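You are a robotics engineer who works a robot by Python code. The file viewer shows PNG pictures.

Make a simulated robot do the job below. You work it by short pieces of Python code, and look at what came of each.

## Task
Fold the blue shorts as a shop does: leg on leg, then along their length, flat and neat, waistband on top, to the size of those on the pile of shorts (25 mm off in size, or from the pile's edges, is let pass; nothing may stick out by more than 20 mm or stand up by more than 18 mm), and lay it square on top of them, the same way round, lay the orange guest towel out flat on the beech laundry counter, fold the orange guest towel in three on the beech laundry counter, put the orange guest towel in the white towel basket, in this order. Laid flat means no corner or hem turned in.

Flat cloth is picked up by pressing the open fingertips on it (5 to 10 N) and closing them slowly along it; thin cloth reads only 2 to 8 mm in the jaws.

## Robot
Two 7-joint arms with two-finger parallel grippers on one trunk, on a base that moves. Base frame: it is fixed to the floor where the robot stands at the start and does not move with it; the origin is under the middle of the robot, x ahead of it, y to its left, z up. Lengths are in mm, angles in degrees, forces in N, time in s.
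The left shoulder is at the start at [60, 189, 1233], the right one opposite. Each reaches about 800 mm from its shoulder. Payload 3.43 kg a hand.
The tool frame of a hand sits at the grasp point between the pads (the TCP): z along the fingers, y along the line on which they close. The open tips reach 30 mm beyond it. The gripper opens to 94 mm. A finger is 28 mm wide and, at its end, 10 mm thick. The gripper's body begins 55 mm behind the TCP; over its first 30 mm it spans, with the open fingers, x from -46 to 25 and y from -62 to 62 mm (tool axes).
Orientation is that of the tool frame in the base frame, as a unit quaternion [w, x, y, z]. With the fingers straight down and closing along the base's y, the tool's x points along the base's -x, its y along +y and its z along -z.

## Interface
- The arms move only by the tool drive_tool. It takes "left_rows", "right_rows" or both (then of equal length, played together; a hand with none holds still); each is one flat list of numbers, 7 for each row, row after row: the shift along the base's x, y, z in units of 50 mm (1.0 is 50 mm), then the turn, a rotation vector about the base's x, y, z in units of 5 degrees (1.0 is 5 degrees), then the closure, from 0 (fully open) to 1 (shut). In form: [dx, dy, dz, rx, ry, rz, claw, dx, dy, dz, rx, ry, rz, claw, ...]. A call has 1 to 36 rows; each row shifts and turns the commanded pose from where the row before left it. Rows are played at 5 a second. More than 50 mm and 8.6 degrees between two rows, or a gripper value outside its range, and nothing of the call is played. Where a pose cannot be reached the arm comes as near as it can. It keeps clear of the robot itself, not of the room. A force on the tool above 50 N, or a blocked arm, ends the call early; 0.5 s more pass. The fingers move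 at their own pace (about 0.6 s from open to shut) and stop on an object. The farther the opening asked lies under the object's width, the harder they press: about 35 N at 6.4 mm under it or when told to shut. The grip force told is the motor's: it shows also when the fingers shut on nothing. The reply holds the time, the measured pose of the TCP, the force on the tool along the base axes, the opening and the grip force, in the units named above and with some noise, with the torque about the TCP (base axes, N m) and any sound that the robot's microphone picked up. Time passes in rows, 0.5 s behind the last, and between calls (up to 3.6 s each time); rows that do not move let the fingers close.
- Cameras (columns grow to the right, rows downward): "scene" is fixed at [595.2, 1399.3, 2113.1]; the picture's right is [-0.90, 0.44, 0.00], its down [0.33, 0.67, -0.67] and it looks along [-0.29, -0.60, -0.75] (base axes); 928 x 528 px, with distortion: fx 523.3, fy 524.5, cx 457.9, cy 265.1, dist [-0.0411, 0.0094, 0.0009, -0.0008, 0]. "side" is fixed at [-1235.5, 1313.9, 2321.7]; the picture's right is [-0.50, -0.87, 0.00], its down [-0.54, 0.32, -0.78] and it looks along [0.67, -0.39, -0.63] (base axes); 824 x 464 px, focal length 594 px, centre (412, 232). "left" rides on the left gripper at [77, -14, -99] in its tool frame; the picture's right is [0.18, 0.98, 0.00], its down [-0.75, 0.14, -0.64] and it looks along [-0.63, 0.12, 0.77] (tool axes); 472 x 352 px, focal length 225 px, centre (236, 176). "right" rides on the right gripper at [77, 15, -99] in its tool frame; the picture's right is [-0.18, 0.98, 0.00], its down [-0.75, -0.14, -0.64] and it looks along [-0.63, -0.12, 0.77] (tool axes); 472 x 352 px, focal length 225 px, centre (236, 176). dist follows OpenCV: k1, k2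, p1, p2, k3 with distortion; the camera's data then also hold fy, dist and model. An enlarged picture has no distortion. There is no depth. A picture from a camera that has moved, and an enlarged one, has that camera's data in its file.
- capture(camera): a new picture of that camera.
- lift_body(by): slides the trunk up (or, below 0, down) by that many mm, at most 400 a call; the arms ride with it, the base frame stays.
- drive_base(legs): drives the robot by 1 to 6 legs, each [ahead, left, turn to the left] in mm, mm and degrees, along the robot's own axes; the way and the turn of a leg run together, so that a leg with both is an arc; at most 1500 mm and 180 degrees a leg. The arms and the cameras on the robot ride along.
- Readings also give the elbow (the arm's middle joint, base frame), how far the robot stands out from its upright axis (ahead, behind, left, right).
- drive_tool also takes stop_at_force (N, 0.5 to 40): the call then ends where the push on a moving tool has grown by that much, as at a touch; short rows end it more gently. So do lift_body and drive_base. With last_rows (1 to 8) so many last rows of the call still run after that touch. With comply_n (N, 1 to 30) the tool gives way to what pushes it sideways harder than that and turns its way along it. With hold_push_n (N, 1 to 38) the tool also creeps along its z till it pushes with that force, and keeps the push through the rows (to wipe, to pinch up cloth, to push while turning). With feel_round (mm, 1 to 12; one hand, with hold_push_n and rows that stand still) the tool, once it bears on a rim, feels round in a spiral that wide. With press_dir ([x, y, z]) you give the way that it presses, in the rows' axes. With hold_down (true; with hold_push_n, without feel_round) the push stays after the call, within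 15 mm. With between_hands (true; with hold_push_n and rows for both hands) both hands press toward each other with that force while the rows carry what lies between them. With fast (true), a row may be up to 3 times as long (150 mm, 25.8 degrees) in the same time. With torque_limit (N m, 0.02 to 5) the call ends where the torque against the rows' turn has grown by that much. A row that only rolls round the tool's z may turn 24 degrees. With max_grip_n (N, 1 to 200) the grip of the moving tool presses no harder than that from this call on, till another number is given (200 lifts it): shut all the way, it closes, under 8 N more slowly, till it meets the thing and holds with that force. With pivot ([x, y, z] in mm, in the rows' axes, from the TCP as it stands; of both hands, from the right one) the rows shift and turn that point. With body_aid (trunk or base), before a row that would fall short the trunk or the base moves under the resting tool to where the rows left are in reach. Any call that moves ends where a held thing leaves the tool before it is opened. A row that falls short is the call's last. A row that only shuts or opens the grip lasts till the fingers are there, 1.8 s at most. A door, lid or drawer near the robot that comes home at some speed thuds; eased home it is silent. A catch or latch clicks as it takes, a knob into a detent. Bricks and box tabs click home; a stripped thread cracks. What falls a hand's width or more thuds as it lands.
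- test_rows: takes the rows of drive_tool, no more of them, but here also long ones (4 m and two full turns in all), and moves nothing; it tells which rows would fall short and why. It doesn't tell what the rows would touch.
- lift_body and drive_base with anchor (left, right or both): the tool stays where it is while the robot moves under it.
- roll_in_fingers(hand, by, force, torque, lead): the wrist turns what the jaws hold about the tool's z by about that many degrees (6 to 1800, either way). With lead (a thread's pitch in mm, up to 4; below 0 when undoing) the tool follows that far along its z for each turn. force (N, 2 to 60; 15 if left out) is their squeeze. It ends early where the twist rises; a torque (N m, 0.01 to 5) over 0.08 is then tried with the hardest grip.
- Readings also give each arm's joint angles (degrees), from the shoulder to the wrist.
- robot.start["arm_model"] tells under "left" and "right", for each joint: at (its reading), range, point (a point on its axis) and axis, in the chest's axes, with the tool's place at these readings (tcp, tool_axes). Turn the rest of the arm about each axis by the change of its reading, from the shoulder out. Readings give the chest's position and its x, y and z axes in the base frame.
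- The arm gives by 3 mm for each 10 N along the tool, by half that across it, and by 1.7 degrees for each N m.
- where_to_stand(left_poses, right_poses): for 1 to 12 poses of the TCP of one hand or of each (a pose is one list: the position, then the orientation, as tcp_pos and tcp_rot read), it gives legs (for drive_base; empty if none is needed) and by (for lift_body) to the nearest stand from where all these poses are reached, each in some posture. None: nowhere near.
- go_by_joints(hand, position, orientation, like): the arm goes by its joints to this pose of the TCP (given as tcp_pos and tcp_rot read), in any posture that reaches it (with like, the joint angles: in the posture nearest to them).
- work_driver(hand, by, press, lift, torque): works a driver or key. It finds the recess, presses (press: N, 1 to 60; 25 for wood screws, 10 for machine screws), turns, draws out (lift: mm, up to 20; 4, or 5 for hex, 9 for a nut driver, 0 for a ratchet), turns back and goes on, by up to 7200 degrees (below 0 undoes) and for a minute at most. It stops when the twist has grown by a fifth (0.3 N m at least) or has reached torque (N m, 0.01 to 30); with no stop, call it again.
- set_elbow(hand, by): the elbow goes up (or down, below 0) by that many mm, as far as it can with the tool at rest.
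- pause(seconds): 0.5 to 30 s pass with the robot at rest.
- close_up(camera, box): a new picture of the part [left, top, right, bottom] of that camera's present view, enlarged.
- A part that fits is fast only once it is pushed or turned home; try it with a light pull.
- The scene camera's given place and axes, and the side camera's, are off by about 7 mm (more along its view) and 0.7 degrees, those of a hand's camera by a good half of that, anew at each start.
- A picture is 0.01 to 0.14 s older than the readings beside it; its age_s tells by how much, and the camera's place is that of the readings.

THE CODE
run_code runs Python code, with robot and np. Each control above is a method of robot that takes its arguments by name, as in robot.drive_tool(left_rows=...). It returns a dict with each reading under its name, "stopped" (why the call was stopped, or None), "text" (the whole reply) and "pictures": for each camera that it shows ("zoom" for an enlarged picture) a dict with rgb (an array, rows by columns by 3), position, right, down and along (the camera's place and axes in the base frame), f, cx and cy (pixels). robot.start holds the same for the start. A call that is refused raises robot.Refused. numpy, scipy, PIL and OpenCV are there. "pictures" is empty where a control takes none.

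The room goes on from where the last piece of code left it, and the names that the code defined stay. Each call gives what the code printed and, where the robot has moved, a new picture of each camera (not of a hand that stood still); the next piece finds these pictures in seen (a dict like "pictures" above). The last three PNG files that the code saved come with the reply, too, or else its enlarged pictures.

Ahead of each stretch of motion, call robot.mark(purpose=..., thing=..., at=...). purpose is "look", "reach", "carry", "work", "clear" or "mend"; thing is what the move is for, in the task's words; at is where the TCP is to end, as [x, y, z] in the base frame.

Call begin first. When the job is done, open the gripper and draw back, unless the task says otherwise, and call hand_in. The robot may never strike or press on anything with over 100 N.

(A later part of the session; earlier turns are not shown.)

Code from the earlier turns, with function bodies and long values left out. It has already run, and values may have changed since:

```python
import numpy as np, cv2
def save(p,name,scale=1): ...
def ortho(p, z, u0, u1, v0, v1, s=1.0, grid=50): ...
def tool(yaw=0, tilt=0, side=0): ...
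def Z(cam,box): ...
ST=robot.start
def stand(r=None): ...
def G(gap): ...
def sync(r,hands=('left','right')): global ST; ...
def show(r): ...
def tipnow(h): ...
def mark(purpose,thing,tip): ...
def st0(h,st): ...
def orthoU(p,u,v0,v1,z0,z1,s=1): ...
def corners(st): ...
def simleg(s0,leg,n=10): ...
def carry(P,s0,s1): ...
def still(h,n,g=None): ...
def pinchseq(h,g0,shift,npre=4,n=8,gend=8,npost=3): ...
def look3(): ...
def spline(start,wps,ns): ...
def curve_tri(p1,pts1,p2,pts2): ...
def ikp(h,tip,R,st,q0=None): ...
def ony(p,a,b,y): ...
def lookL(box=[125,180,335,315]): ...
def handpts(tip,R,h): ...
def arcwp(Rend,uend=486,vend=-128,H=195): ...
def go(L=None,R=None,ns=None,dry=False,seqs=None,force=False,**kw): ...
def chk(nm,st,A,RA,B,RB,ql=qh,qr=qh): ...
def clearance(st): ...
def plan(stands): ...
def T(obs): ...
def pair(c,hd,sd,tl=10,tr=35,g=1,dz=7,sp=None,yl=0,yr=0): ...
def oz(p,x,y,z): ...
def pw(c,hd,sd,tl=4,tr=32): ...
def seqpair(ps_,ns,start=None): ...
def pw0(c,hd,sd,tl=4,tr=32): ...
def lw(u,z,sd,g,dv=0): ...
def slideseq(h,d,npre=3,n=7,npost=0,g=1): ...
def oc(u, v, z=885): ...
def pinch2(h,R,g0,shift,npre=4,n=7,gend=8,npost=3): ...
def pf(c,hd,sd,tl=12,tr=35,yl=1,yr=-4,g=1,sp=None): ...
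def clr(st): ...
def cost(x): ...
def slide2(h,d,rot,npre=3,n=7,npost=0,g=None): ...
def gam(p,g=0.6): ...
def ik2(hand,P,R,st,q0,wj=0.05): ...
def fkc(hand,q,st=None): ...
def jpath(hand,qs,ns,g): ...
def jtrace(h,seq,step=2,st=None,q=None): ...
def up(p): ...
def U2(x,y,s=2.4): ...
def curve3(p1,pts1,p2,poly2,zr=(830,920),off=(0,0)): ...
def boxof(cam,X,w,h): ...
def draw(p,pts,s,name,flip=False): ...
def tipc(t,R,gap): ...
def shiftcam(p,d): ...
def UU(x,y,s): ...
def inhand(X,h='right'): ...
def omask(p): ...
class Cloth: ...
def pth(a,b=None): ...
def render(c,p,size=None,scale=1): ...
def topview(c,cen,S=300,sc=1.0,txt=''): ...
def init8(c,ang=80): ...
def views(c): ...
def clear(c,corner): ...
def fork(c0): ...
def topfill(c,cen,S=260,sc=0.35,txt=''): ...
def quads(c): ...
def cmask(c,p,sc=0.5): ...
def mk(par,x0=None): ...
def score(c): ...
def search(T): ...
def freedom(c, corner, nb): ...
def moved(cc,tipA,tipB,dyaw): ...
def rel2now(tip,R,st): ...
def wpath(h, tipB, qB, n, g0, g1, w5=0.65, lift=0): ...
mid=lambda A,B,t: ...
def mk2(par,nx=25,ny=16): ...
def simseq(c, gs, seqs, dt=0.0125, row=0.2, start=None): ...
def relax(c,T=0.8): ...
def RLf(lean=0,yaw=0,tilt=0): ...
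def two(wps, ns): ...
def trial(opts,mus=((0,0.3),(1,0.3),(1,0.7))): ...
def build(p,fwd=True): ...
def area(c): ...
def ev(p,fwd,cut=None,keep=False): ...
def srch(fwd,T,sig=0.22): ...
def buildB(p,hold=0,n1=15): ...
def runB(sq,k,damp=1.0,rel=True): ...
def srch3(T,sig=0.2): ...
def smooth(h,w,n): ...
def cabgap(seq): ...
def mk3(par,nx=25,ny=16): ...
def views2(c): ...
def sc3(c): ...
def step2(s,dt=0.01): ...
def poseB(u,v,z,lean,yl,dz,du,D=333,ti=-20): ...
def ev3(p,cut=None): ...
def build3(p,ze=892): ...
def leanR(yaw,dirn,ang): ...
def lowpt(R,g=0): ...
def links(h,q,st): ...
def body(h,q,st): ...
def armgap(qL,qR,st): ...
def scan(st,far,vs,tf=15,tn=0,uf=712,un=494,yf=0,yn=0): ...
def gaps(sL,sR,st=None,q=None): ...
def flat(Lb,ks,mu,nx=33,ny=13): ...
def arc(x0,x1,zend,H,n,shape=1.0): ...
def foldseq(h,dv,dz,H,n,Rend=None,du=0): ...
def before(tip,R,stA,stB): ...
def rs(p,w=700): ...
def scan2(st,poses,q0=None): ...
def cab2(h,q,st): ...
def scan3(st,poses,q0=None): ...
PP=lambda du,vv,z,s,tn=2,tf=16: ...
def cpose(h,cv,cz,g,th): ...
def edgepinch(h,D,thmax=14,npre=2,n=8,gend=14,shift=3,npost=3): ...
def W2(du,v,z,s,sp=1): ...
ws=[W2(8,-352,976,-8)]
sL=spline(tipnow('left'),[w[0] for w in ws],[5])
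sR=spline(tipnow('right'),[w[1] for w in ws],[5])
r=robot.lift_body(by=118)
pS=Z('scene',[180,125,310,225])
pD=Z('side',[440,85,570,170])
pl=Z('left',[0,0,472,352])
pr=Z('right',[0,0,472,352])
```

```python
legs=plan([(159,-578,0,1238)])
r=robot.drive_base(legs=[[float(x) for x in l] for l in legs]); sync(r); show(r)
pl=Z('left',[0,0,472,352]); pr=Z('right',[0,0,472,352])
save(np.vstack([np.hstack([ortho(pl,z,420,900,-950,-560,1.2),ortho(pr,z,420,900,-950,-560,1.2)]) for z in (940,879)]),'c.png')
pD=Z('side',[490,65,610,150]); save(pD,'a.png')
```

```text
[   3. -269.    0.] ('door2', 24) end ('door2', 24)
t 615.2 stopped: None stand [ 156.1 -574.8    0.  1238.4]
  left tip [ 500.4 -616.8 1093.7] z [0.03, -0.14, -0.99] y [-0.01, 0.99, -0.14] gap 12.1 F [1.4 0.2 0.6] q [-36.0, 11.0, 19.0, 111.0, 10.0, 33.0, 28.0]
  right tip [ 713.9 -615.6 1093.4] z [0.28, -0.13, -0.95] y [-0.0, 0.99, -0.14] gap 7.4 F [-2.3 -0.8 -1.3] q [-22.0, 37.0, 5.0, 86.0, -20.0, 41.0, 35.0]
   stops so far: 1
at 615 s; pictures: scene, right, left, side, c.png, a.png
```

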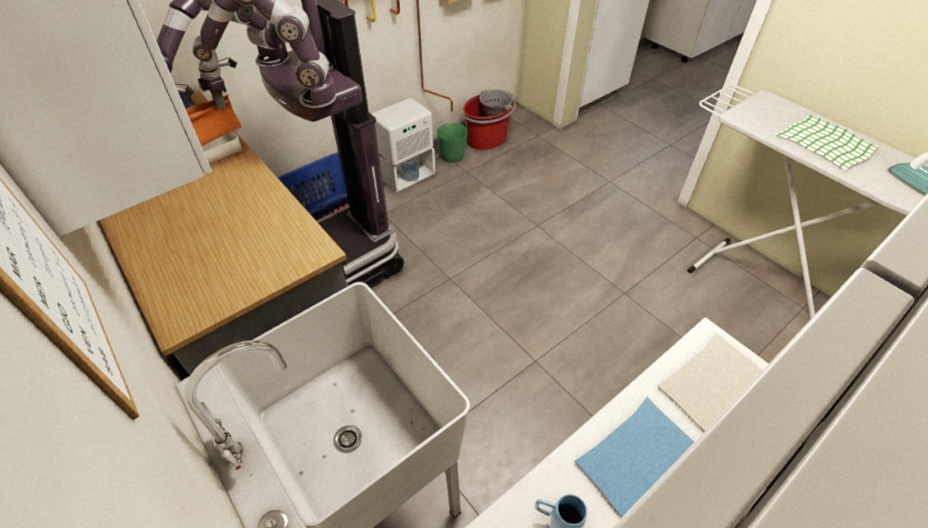

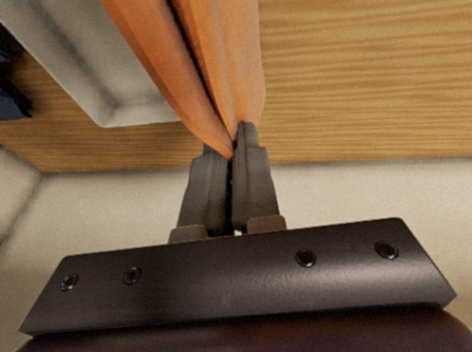

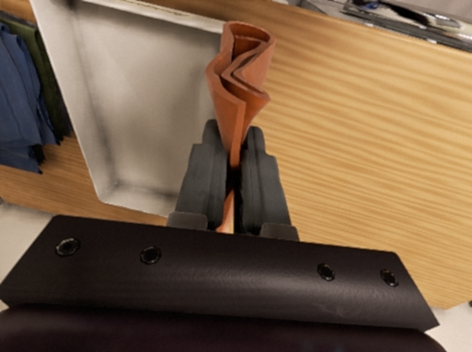

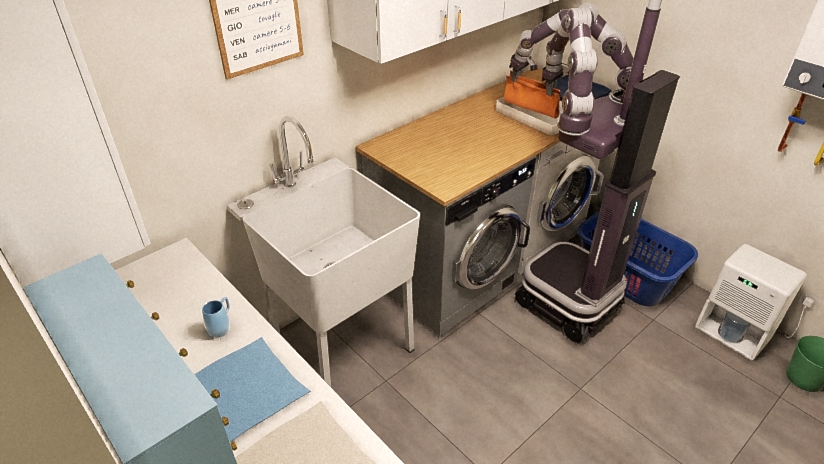

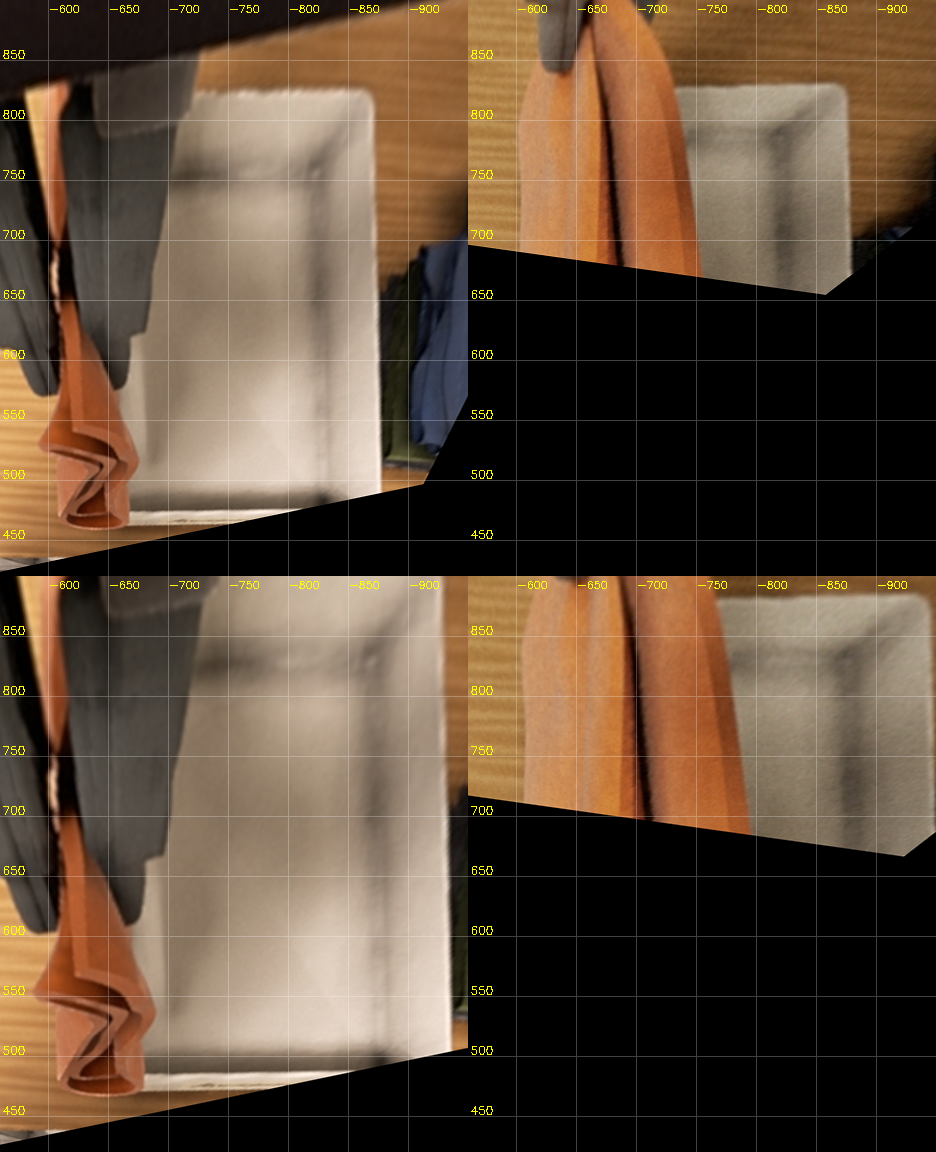

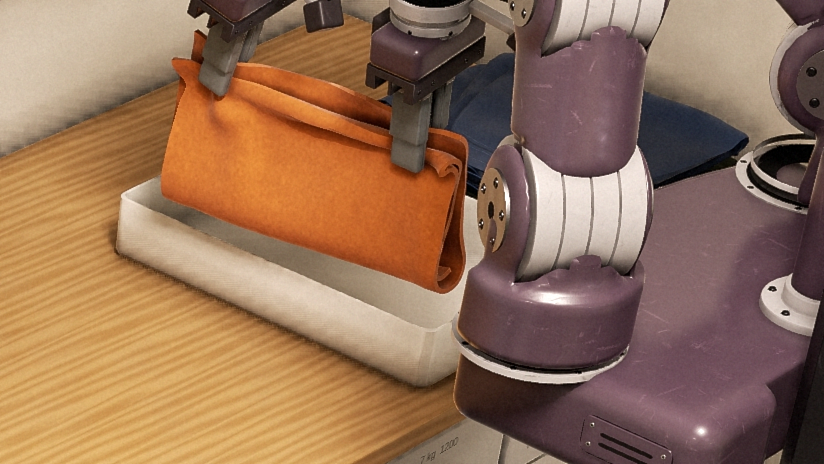

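```python
def W3(du,v,z,s): return (((500.4+du,v,z),tool(0,2,s),1.0),((713.9+du,v,z),tool(0,16,s),1.0))
ws=[W3(36,-715,1090,-9),W3(48,-805,1058,-12),W3(48,-828,1006,-14),W3(48,-797,968,-12),W3(48,-745,938,-10),W3(48,-717,910,-9),W3(48,-709,896,-9)]
ns=[6,6,4,4,4,3,3]
sL=spline(tipnow('left'),[w[0] for w in ws],ns); sR=spline(tipnow('right'),[w[1] for w in ws],ns); gaps(sL,sR)
q=np.array(ST['right_joint angles'],float); cs=[]
for P,R,g in sR[:14]:
    e,q=ik2('right',P,R,stand(),q); cs.append(int(cab2('right',q,stand())))
print(cs)
ok=go(seqs={'left':sL,'right':sR},dry=True)
```

```text
gap,j6L,j6R,err [(-5, 35, 41, 0), (-10, 38, 40, 0), (-13, 41, 40, 0), (-13, 42, 38, 0), (-11, 44, 37, 0), (-8, 43, 34, 0), (-3, 41, 31, 0), (-2, 38, 28, 0), (-1, 35, 26, 0), (-1, 32, 25, 0), (0, 28, 25, 0), (-1, 25, 24, 0), (-4, 21, 24, 0), (-5, 19, 23, 0), (-6, 18, 23, 0)]
[46, 43, 40, 35, 31, 29, 29, 30, 33, 37, 42, 46, 51, 58]
{'left': [20.3, 0.5], 'right': [20.5, 0.5]} every row is in reach
at 615 s; pictures: scene, side
```

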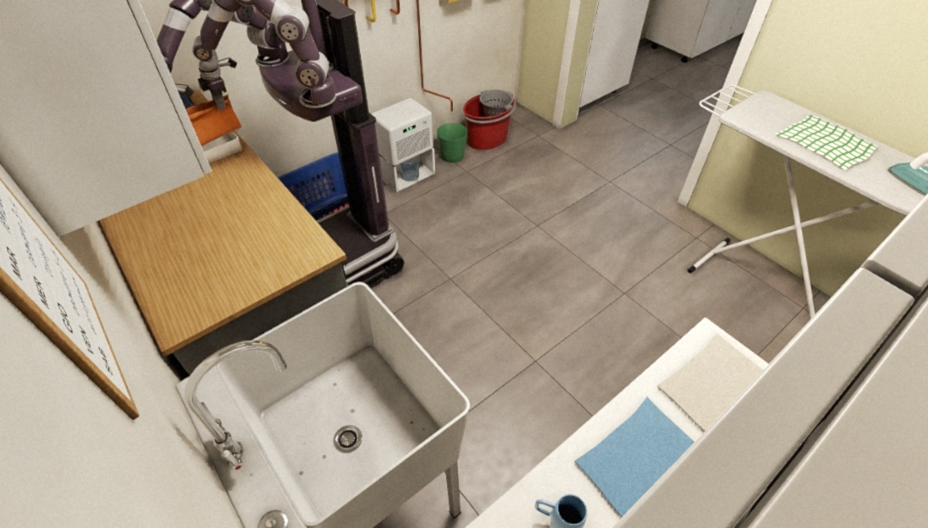

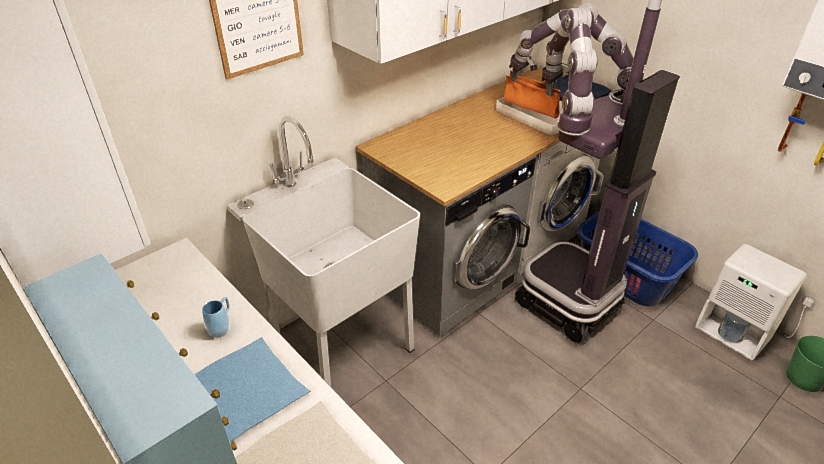

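```python
mark('carry','orange guest towel',(548,-705,926))
r=go(seqs={'left':sL[:16],'right':sR[:16]})
pl=Z('left',[0,0,472,352]); pr=Z('right',[0,0,472,352])
save(np.hstack([ortho(pl,885,420,900,-950,-560,1.2),ortho(pr,885,420,900,-950,-560,1.2)]),'c.png')
pD=Z('side',[490,65,610,150]); save(pD,'a.png'); save(Z('scene',[165,80,265,170]),'b.png')
```

```text
left rows 16 max step 20 mm 0.5 deg
right rows 16 max step 20 mm 0.5 deg
t 619.2 stopped: None stand [ 156.1 -574.7    0.  1238.4]
  left tip [ 548.3 -830.5 1006.5] z [0.03, -0.24, -0.97] y [0.0, 0.97, -0.24] gap 12.1 F [2.  0.6 0.1] q [-50.0, 49.0, 12.0, 71.0, 12.0, 37.0, 42.0]
  right tip [ 760.8 -831.3 1006. ] z [0.27, -0.23, -0.93] y [-0.0, 0.97, -0.24] gap 7.4 F [-2.4 -0.4 -1.5] q [1.0, 47.0, 10.0, 81.0, -28.0, 28.0, 20.0]
   left joints allow a turn about the tool's z of: [210.0, -130.0] | right joints allow a turn about the tool's z of: [150.0, -190.0] | stops so far: 1
at 620 s; pictures: scene, right, left, side, c.png, a.png, b.png
```

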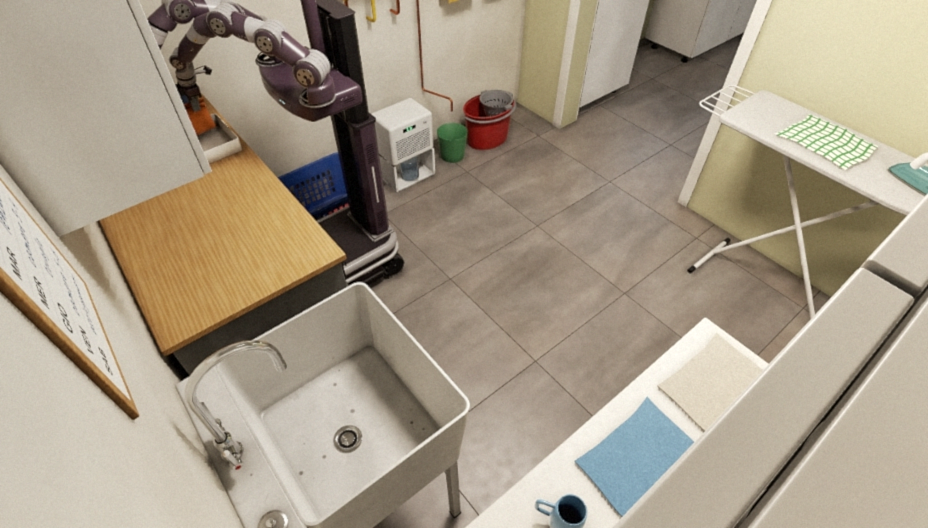

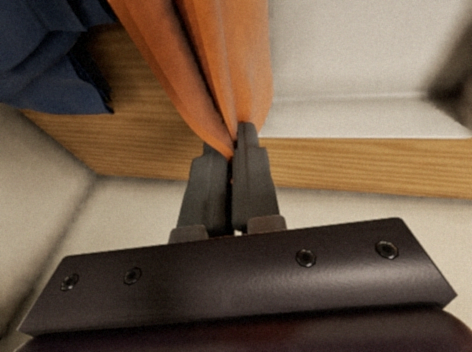

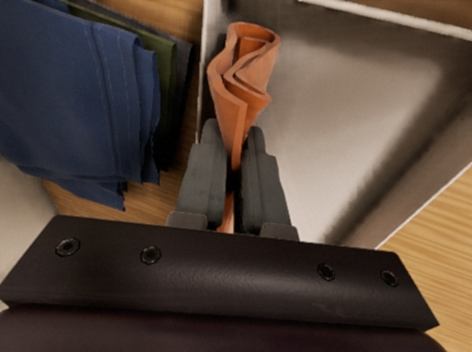

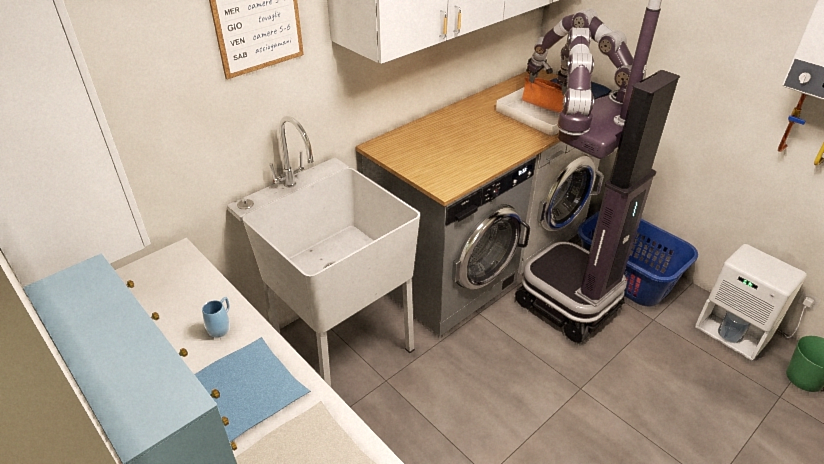

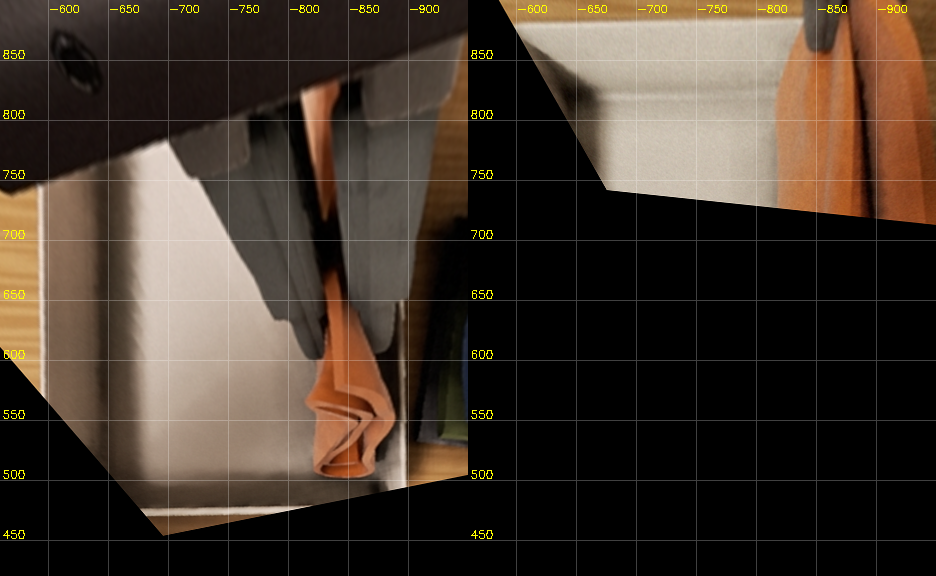

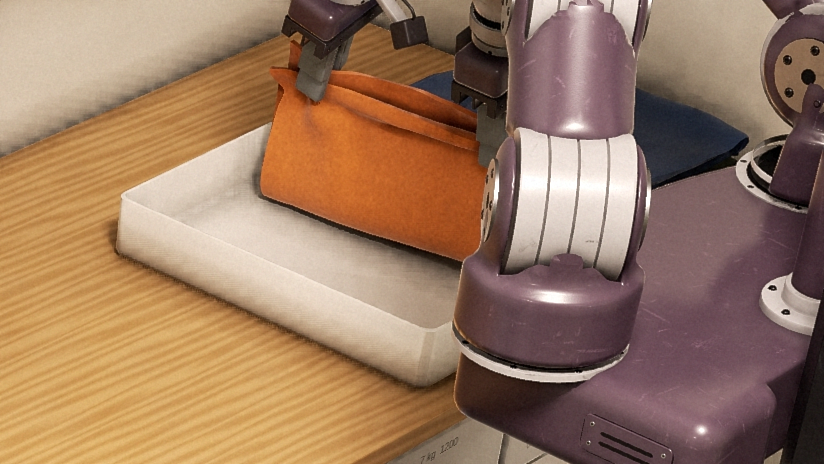

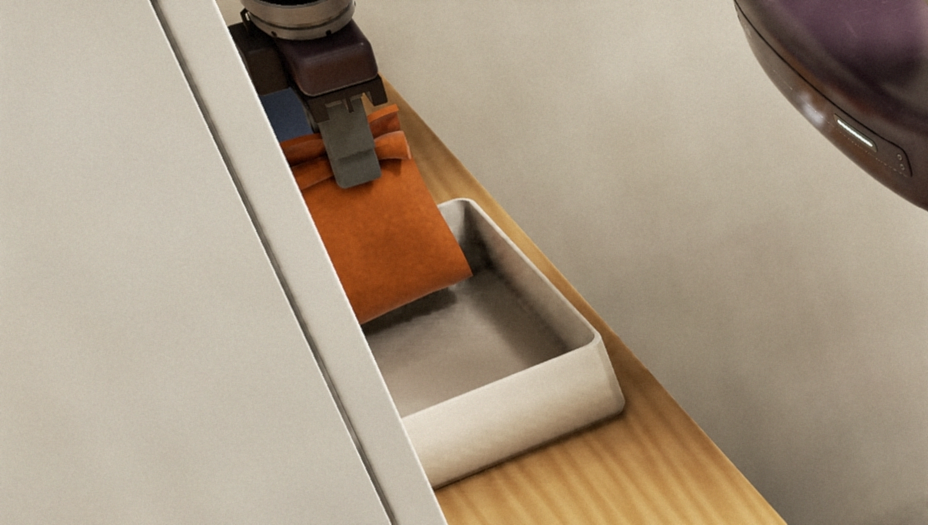

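```python
r=go(seqs={'left':sL[16:],'right':sR[16:]})
pl=Z('left',[0,0,472,352]); pr=Z('right',[0,0,472,352])
save(np.hstack([ortho(pl,892,420,900,-950,-560,1.2),ortho(pr,892,420,900,-950,-560,1.2)]),'c.png')
pD=Z('side',[490,65,610,150]); save(pD,'a.png'); save(Z('scene',[165,80,265,170]),'b.png')
```

```text
left rows 14 max step 16 mm 0.5 deg
right rows 14 max step 16 mm 0.5 deg
t 622.8 stopped: None stand [ 156.1 -574.7    0.  1238.5]
  left tip [ 548.7 -709.2  896.2] z [0.04, -0.16, -0.99] y [0.0, 0.99, -0.16] gap 12.1 F [2.1 0.7 3.2] q [-42.0, 48.0, 25.0, 82.0, 18.0, 18.0, 25.0]
  right tip [ 762.3 -708.2  896.6] z [0.28, -0.16, -0.95] y [0.0, 0.99, -0.16] gap 7.4 F [-2.9 -1.3 -0.1] q [-11.0, 61.0, 14.0, 69.0, -31.0, 24.0, 37.0]
   left joints allow a turn about the tool's z of: [200.0, -10.0] | right joints allow a turn about the tool's z of: [10.0, -210.0] | stops so far: 1
at 623 s; pictures: scene, right, left, side, c.png, a.png, b.png
```

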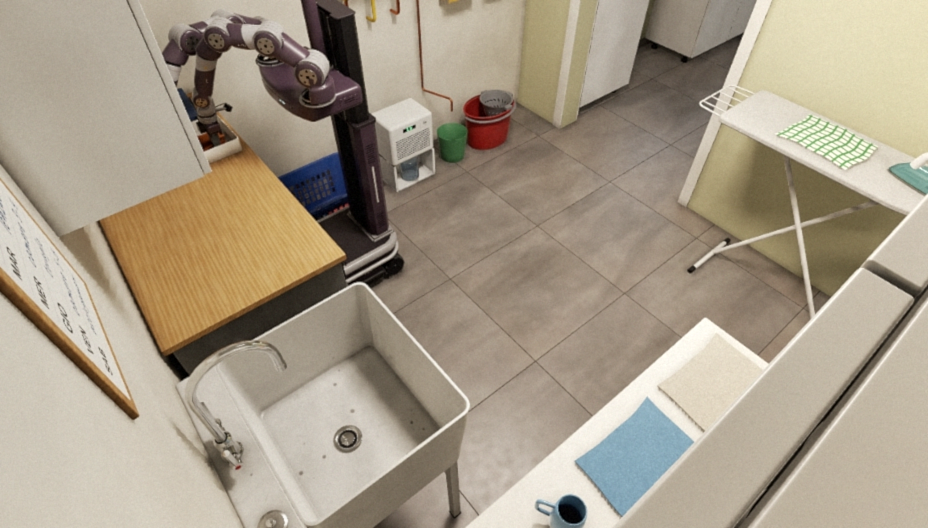

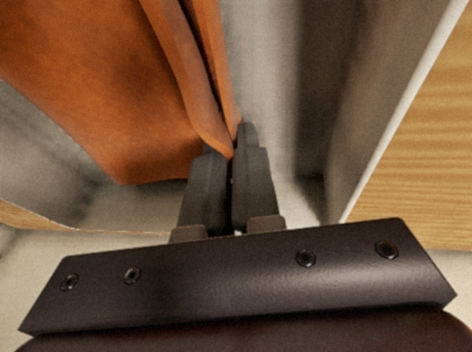

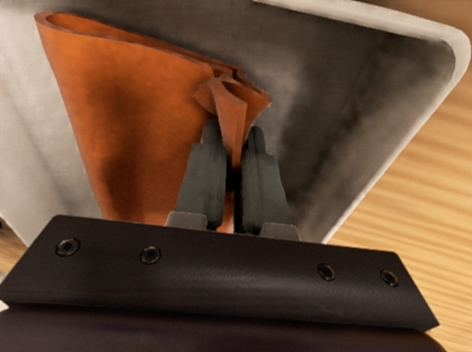

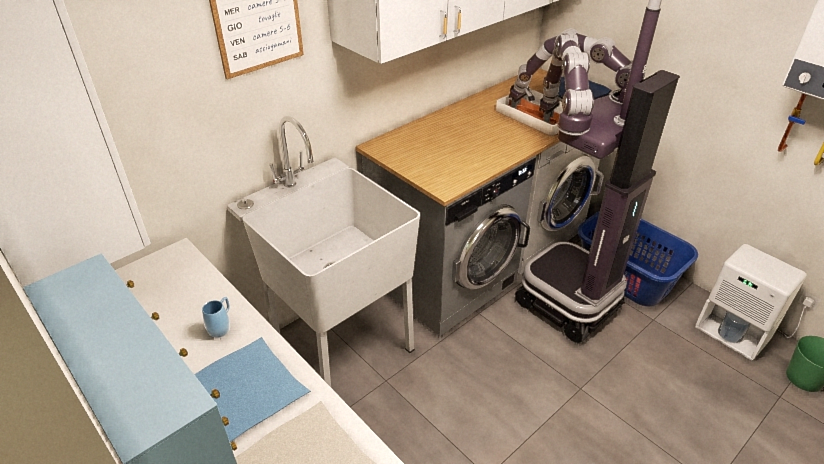

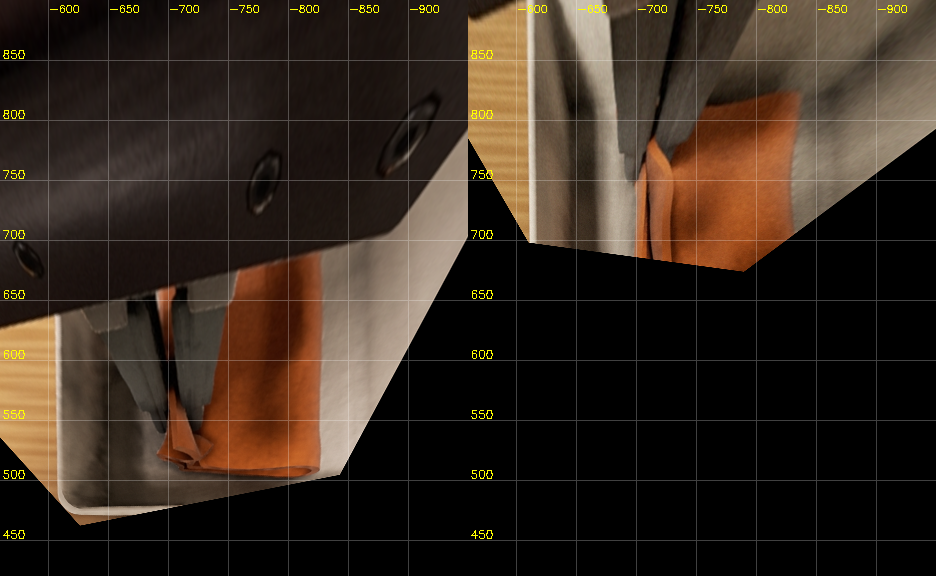

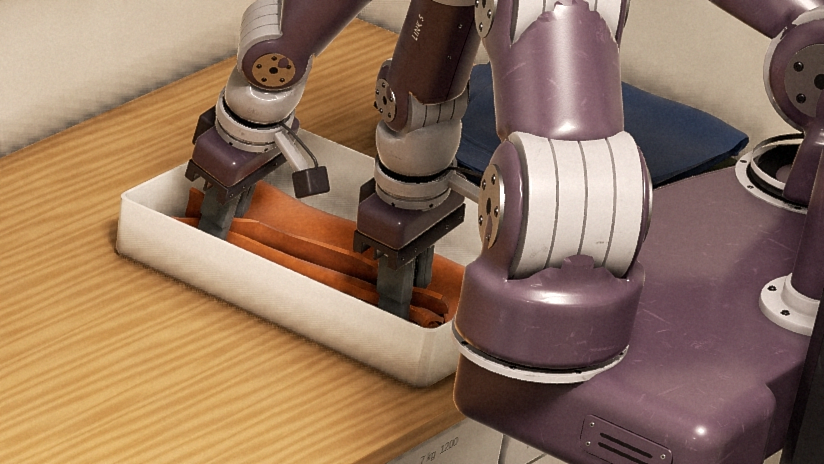

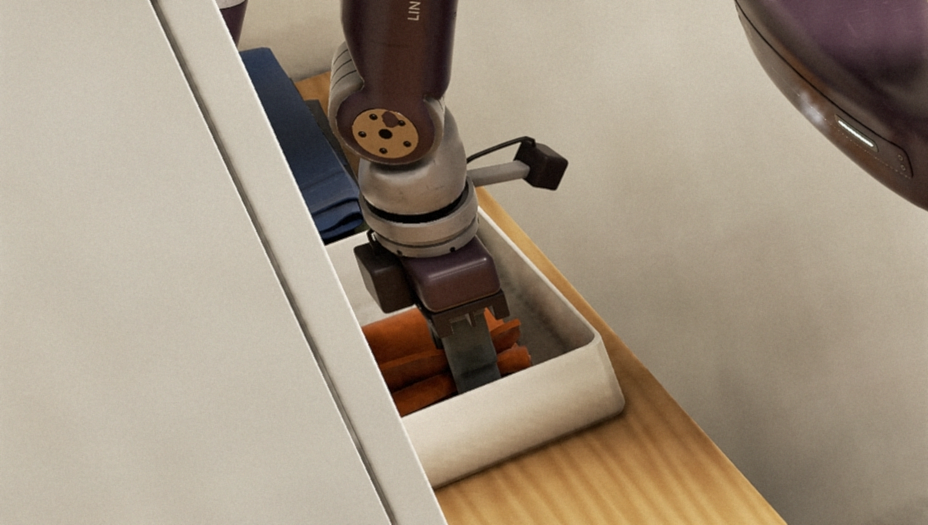

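```python
def W4(v,z,s,g,du=48): return (((500.4+du,v,z),tool(0,2,s),G(g)),((713.9+du,v,z),tool(0,16,s),G(g)))
ws=[W4(-701,902,-5,34),W4(-688,920,0,34),W4(-684,948,0,36),W4(-686,985,0,50,44)]
ns=[4,4,3,3]
sL=spline((tipnow('left')[0],tipnow('left')[1],G(10)),[w[0] for w in ws],ns); sR=spline((tipnow('right')[0],tipnow('right')[1],G(8)),[w[1] for w in ws],ns); gaps(sL,sR)
mark('clear','orange guest towel',(544,-686,1015))
r=go(seqs={'left':sL,'right':sR})
pl=Z('left',[0,0,472,352]); pr=Z('right',[0,0,472,352])
save(np.hstack([ortho(pl,898,420,900,-950,-560,1.2),ortho(pr,898,420,900,-950,-560,1.2)]),'c.png')
pD=Z('side',[490,75,590,145]); save(pD,'a.png'); save(Z('scene',[175,100,255,170]),'b.png')
```

```text
gap,j6L,j6R,err [(-6, 21, 23, 0), (-5, 23, 22, 0), (-4, 26, 21, 0), (-3, 29, 21, 0), (-3, 30, 23, 0), (-2, 32, 25, 0), (-1, 35, 26, 0)]
left rows 14 max step 14 mm 1.3 deg
right rows 14 max step 14 mm 1.3 deg
t 626.6 stopped: None stand [ 156.1 -574.7    0.  1238.5]
  left tip [ 543.9 -684.6  984.7] z [0.03, 0.0, -1.0] y [-0.0, 1.0, 0.0] gap 49.5 F [-0.5 -0.2  0.5] q [-43.0, 38.0, 19.0, 88.0, -2.0, 34.0, 45.0]
  right tip [ 758.6 -686.5  984.3] z [0.28, -0.0, -0.96] y [0.01, 1.0, -0.0] gap 50.3 F [-0.7 -1.4 -1.1] q [-10.0, 49.0, 11.0, 79.0, -7.0, 25.0, 16.0]
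   left joints allow a turn about the tool's z of: [210.0, -120.0] | right joints allow a turn about the tool's z of: [150.0, -180.0] | stops so far: 1
at 627 s; pictures: scene, right, left, side, c.png, a.png, b.png
```

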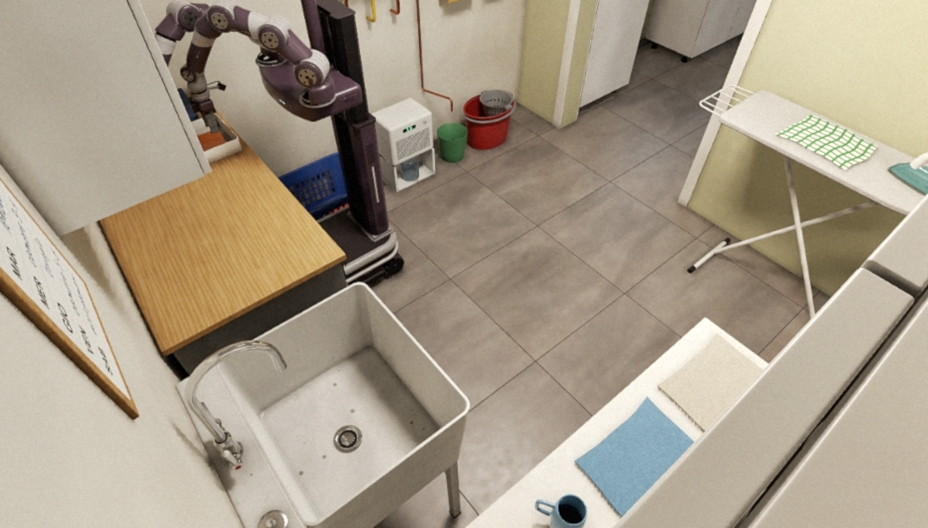

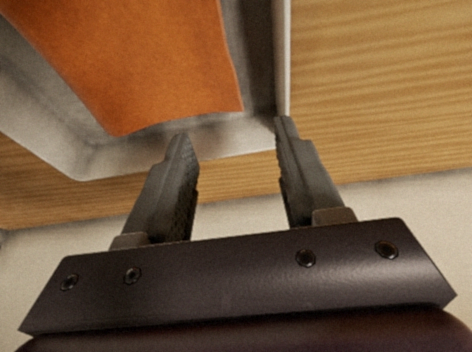

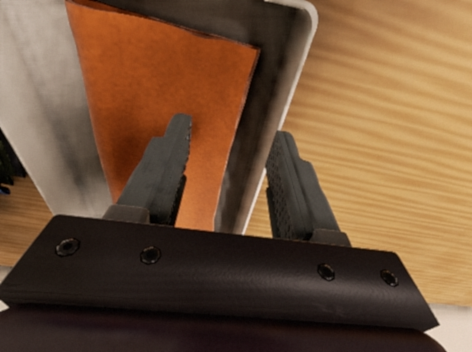

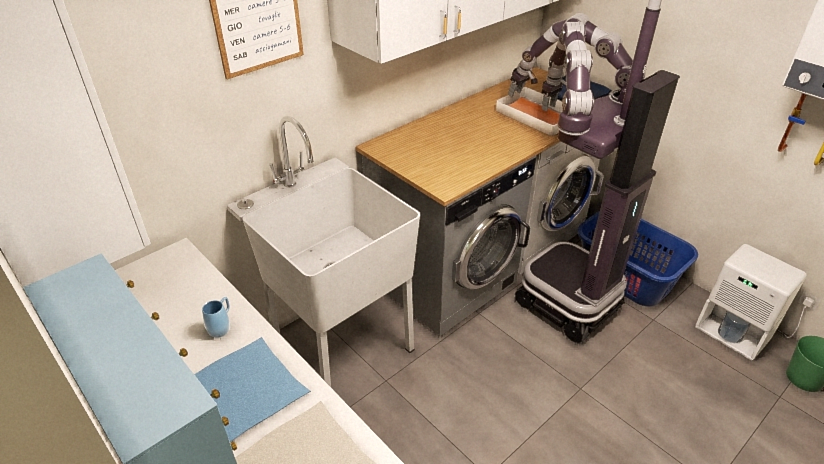

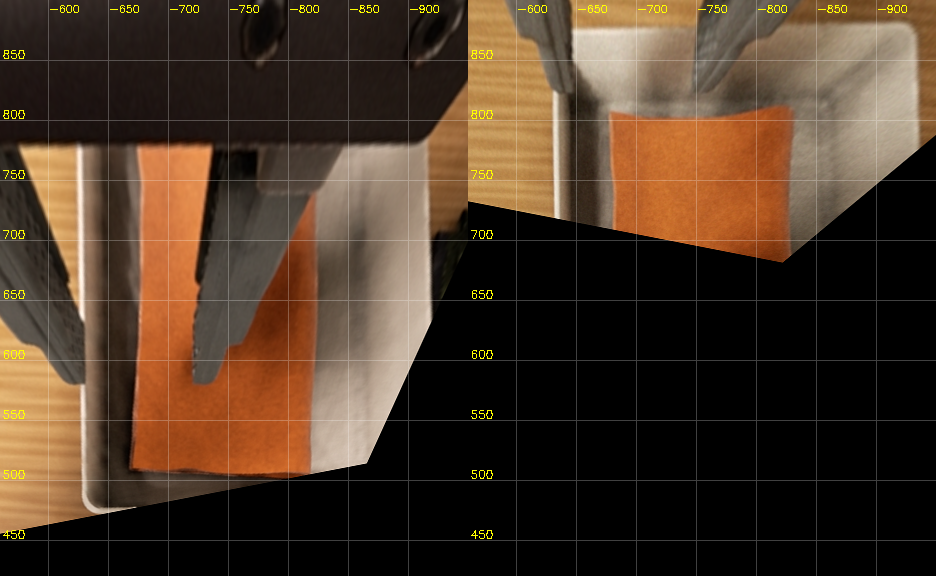

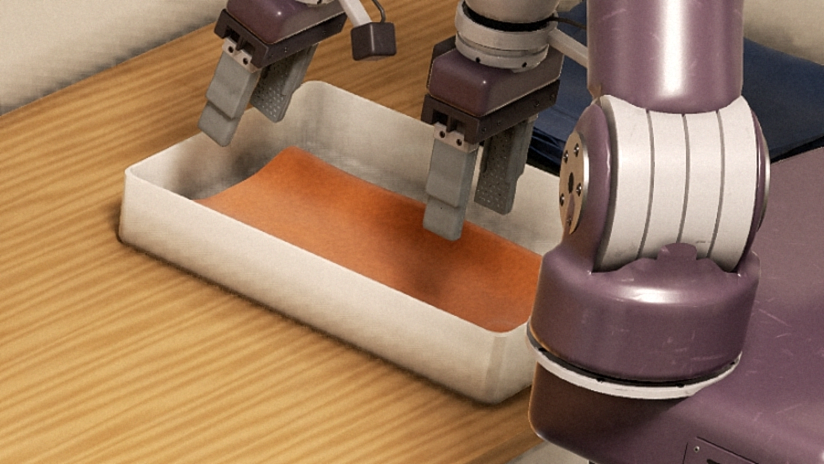

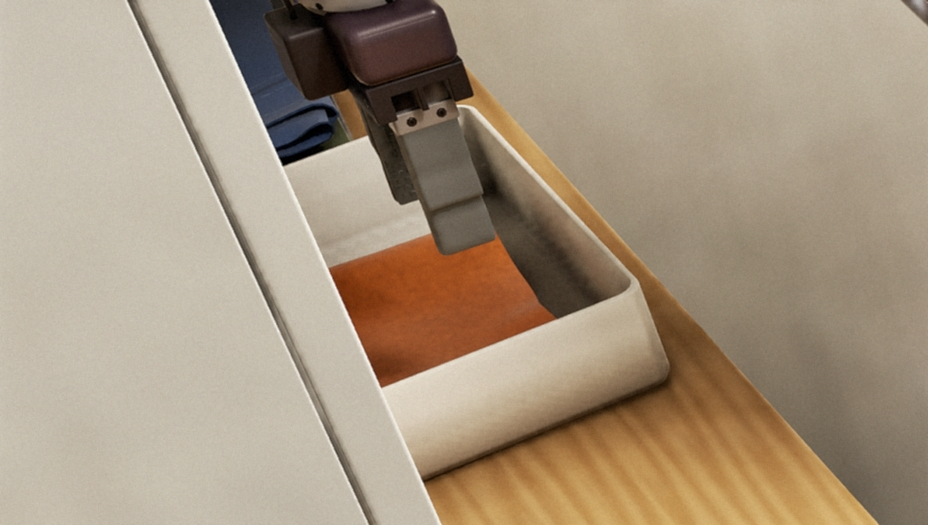

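```python
a=Z('left',[60,0,300,110]); b=Z('right',[80,40,300,170])
save(gam(up(a),0.7),'a.png',2); save(gam(up(b),0.7),'b.png',2)
pl=Z('left',[0,0,472,352]); pr=Z('right',[0,0,472,352])
print('far hem corner',T([(pr,243,110),(pD,190,200)]), 'far fold corner',T([(pr,117,136),(pD,293,147)]))
```

```text
far hem corner (array([ 792.5, -677.6,  912.6]), [1.4, 1.4]) far fold corner (array([ 803. , -816.2,  906.9]), [0.6, 0.6])
at 627 s; pictures: a.png, b.png
```

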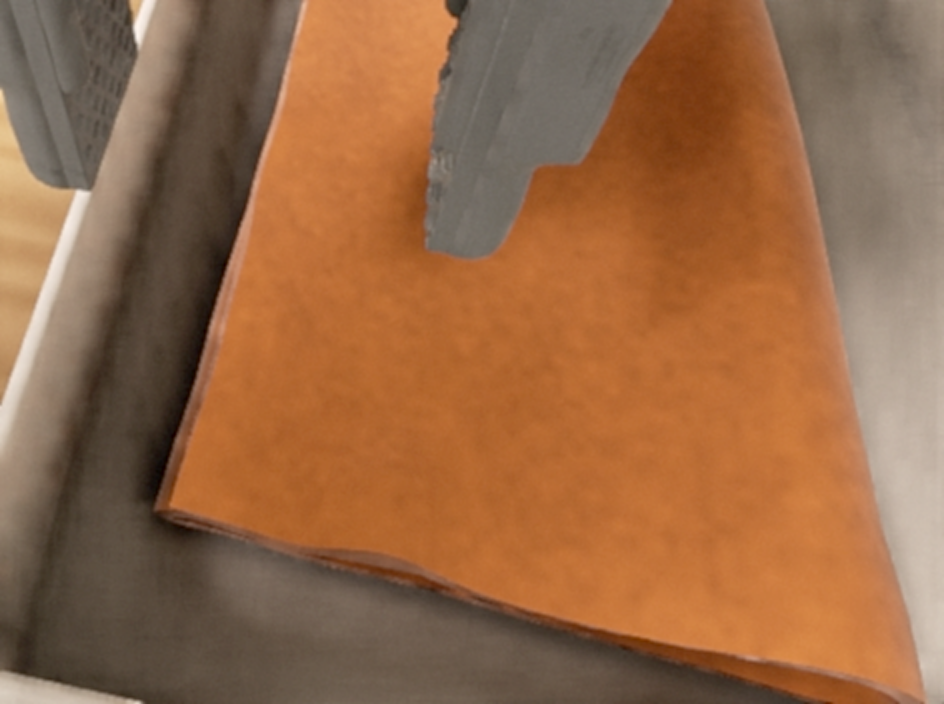

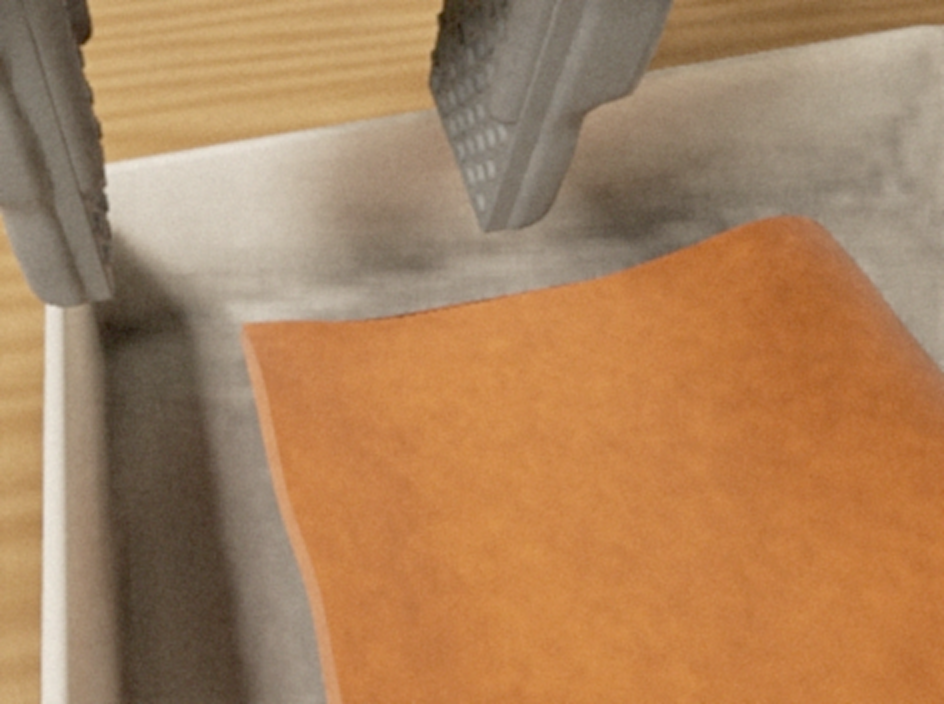

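```python
RL=tool(0,2); RR=tool(0,14)
mark('work','orange guest towel',(546,-678,920))
r=go(L=[((546,-680,942),RL,G(8)),((546,-678,900),RL,G(5))],R=[((768,-686,942),RR,G(8)),((773,-685,901),RR,G(5))],ns=[4,4])
if r['stopped'] is None:
    r=go(seqs={'left':still('left',7),'right':still('right',7)},hold_push_n=10,press_dir=[0,0,-1])
L=[((546,-679,912),RL,G(6)),((540,-680,972),RL,G(10)),((500,-600,1050),tool(0,5),G(70)),((462,-500,1085),tool(0,10),0.0)]
R_=[((772,-686,912),RR,G(6)),((766,-690,972),RR,G(10)),((690,-745,1050),tool(0,12),G(70)),((520,-775,1085),tool(0,10),0.0)]
sL2=spline(tipnow('left'),L,[2,3,4,6]); sR2=spline(tipnow('right'),R_,[2,3,4,6]); gaps(sL2,sR2)
ok=go(seqs={'left':sL2,'right':sR2},dry=True)
if ok:
    mark('clear','orange guest towel',(457,-500,1115))
    r=go(seqs={'left':sL2,'right':sR2})
pl=Z('left',[0,0,472,352]); pr=Z('right',[0,0,472,352])
pD=Z('side',[490,65,620,150]); save(pD,'a.png'); save(up(pr),'b.png',2); save(ortho(pr,900,420,900,-1250,-560,1.2),'c.png')
```

```text
left rows 8 max step 12 mm 0.1 deg
right rows 8 max step 13 mm 0.6 deg
t 629.5 stopped: None stand [ 156.1 -574.7    0.  1238.5]
  left tip [ 545.7 -678.2  899.8] z [0.03, 0.0, -1.0] y [-0.0, 1.0, 0.0] gap 4.3 F [-0.3  0.4  0.5] q [-42.0, 48.0, 22.0, 83.0, -3.0, 25.0, 46.0]
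  right tip [ 772.6 -683.7  900.8] z [0.24, 0.0, -0.97] y [-0.0, 1.0, 0.0] gap 3.9 F [-0.7 -1.3 -0.6] q [-9.0, 64.0, 10.0, 67.0, -5.0, 26.0, 14.0]
   left joints allow a turn about the tool's z of: [210.0, -120.0] | right joints allow a turn about the tool's z of: [160.0, -180.0] | stops so far: 1
left rows 7 max step 0 mm 0.0 deg
right rows 7 max step 0 mm 0.0 deg
t 631.4 stopped: None stand [ 156.1 -574.7    0.  1238.5]
  left tip [ 545.5 -678.6  887.2] z [0.03, 0.0, -1.0] y [-0.0, 1.0, 0.0] gap 4.3 F [-0.4  0.9  8.5] q [-42.0, 50.0, 23.0, 82.0, -3.0, 24.0, 45.0]
  right tip [ 773.  -682.9  887.7] z [0.24, -0.0, -0.97] y [-0.0, 1.0, -0.0] gap 3.9 F [-0.5 -2.1  9.6] q [-9.0, 66.0, 10.0, 65.0, -6.0, 25.0, 14.0]
   left joints allow a turn about the tool's z of: [120.0, -120.0] | right joints allow a turn about the tool's z of: [160.0, -180.0] | stops so far: 1
gap,j6L,j6R,err [(-2, 26, 26, 0), (0, 30, 28, 0), (14, 32, 31, 0), (59, 29, 29, 0), (92, 26, 27, 0), (125, 24, 22, 0), (142, 21, 19, 0)]
{'left': [35.4, 0.8], 'right': [35.6, 0.5]} every row is in reach
left rows 15 max step 35 mm 0.8 deg
right rows 15 max step 36 mm 0.5 deg
t 635.2 stopped: None stand [ 156.1 -574.7    0.  1238.4]
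  left tip [ 462.  -499.4 1082.2] z [0.17, -0.0, -0.99] y [0.0, 1.0, -0.0] gap 93.6 F [-0.4  0.2  0.5] q [-29.0, -6.0, 26.0, 131.0, -13.0, 21.0, 41.0]
  right tip [ 519.9 -775.1 1079.9] z [0.17, 0.0, -0.98] y [0.0, 1.0, 0.0] gap 94.0 F [-0.5 -1.2 -0.8] q [2.0, 2.0, 21.0, 128.0, 2.0, 19.0, -4.0]
   left joints allow a turn about the tool's z of: [220.0, -130.0] | right joints allow a turn about the tool's z of: [170.0, -160.0] | stops so far: 1
at 635 s; pictures: scene, right, left, side, a.png, b.png, c.png
```

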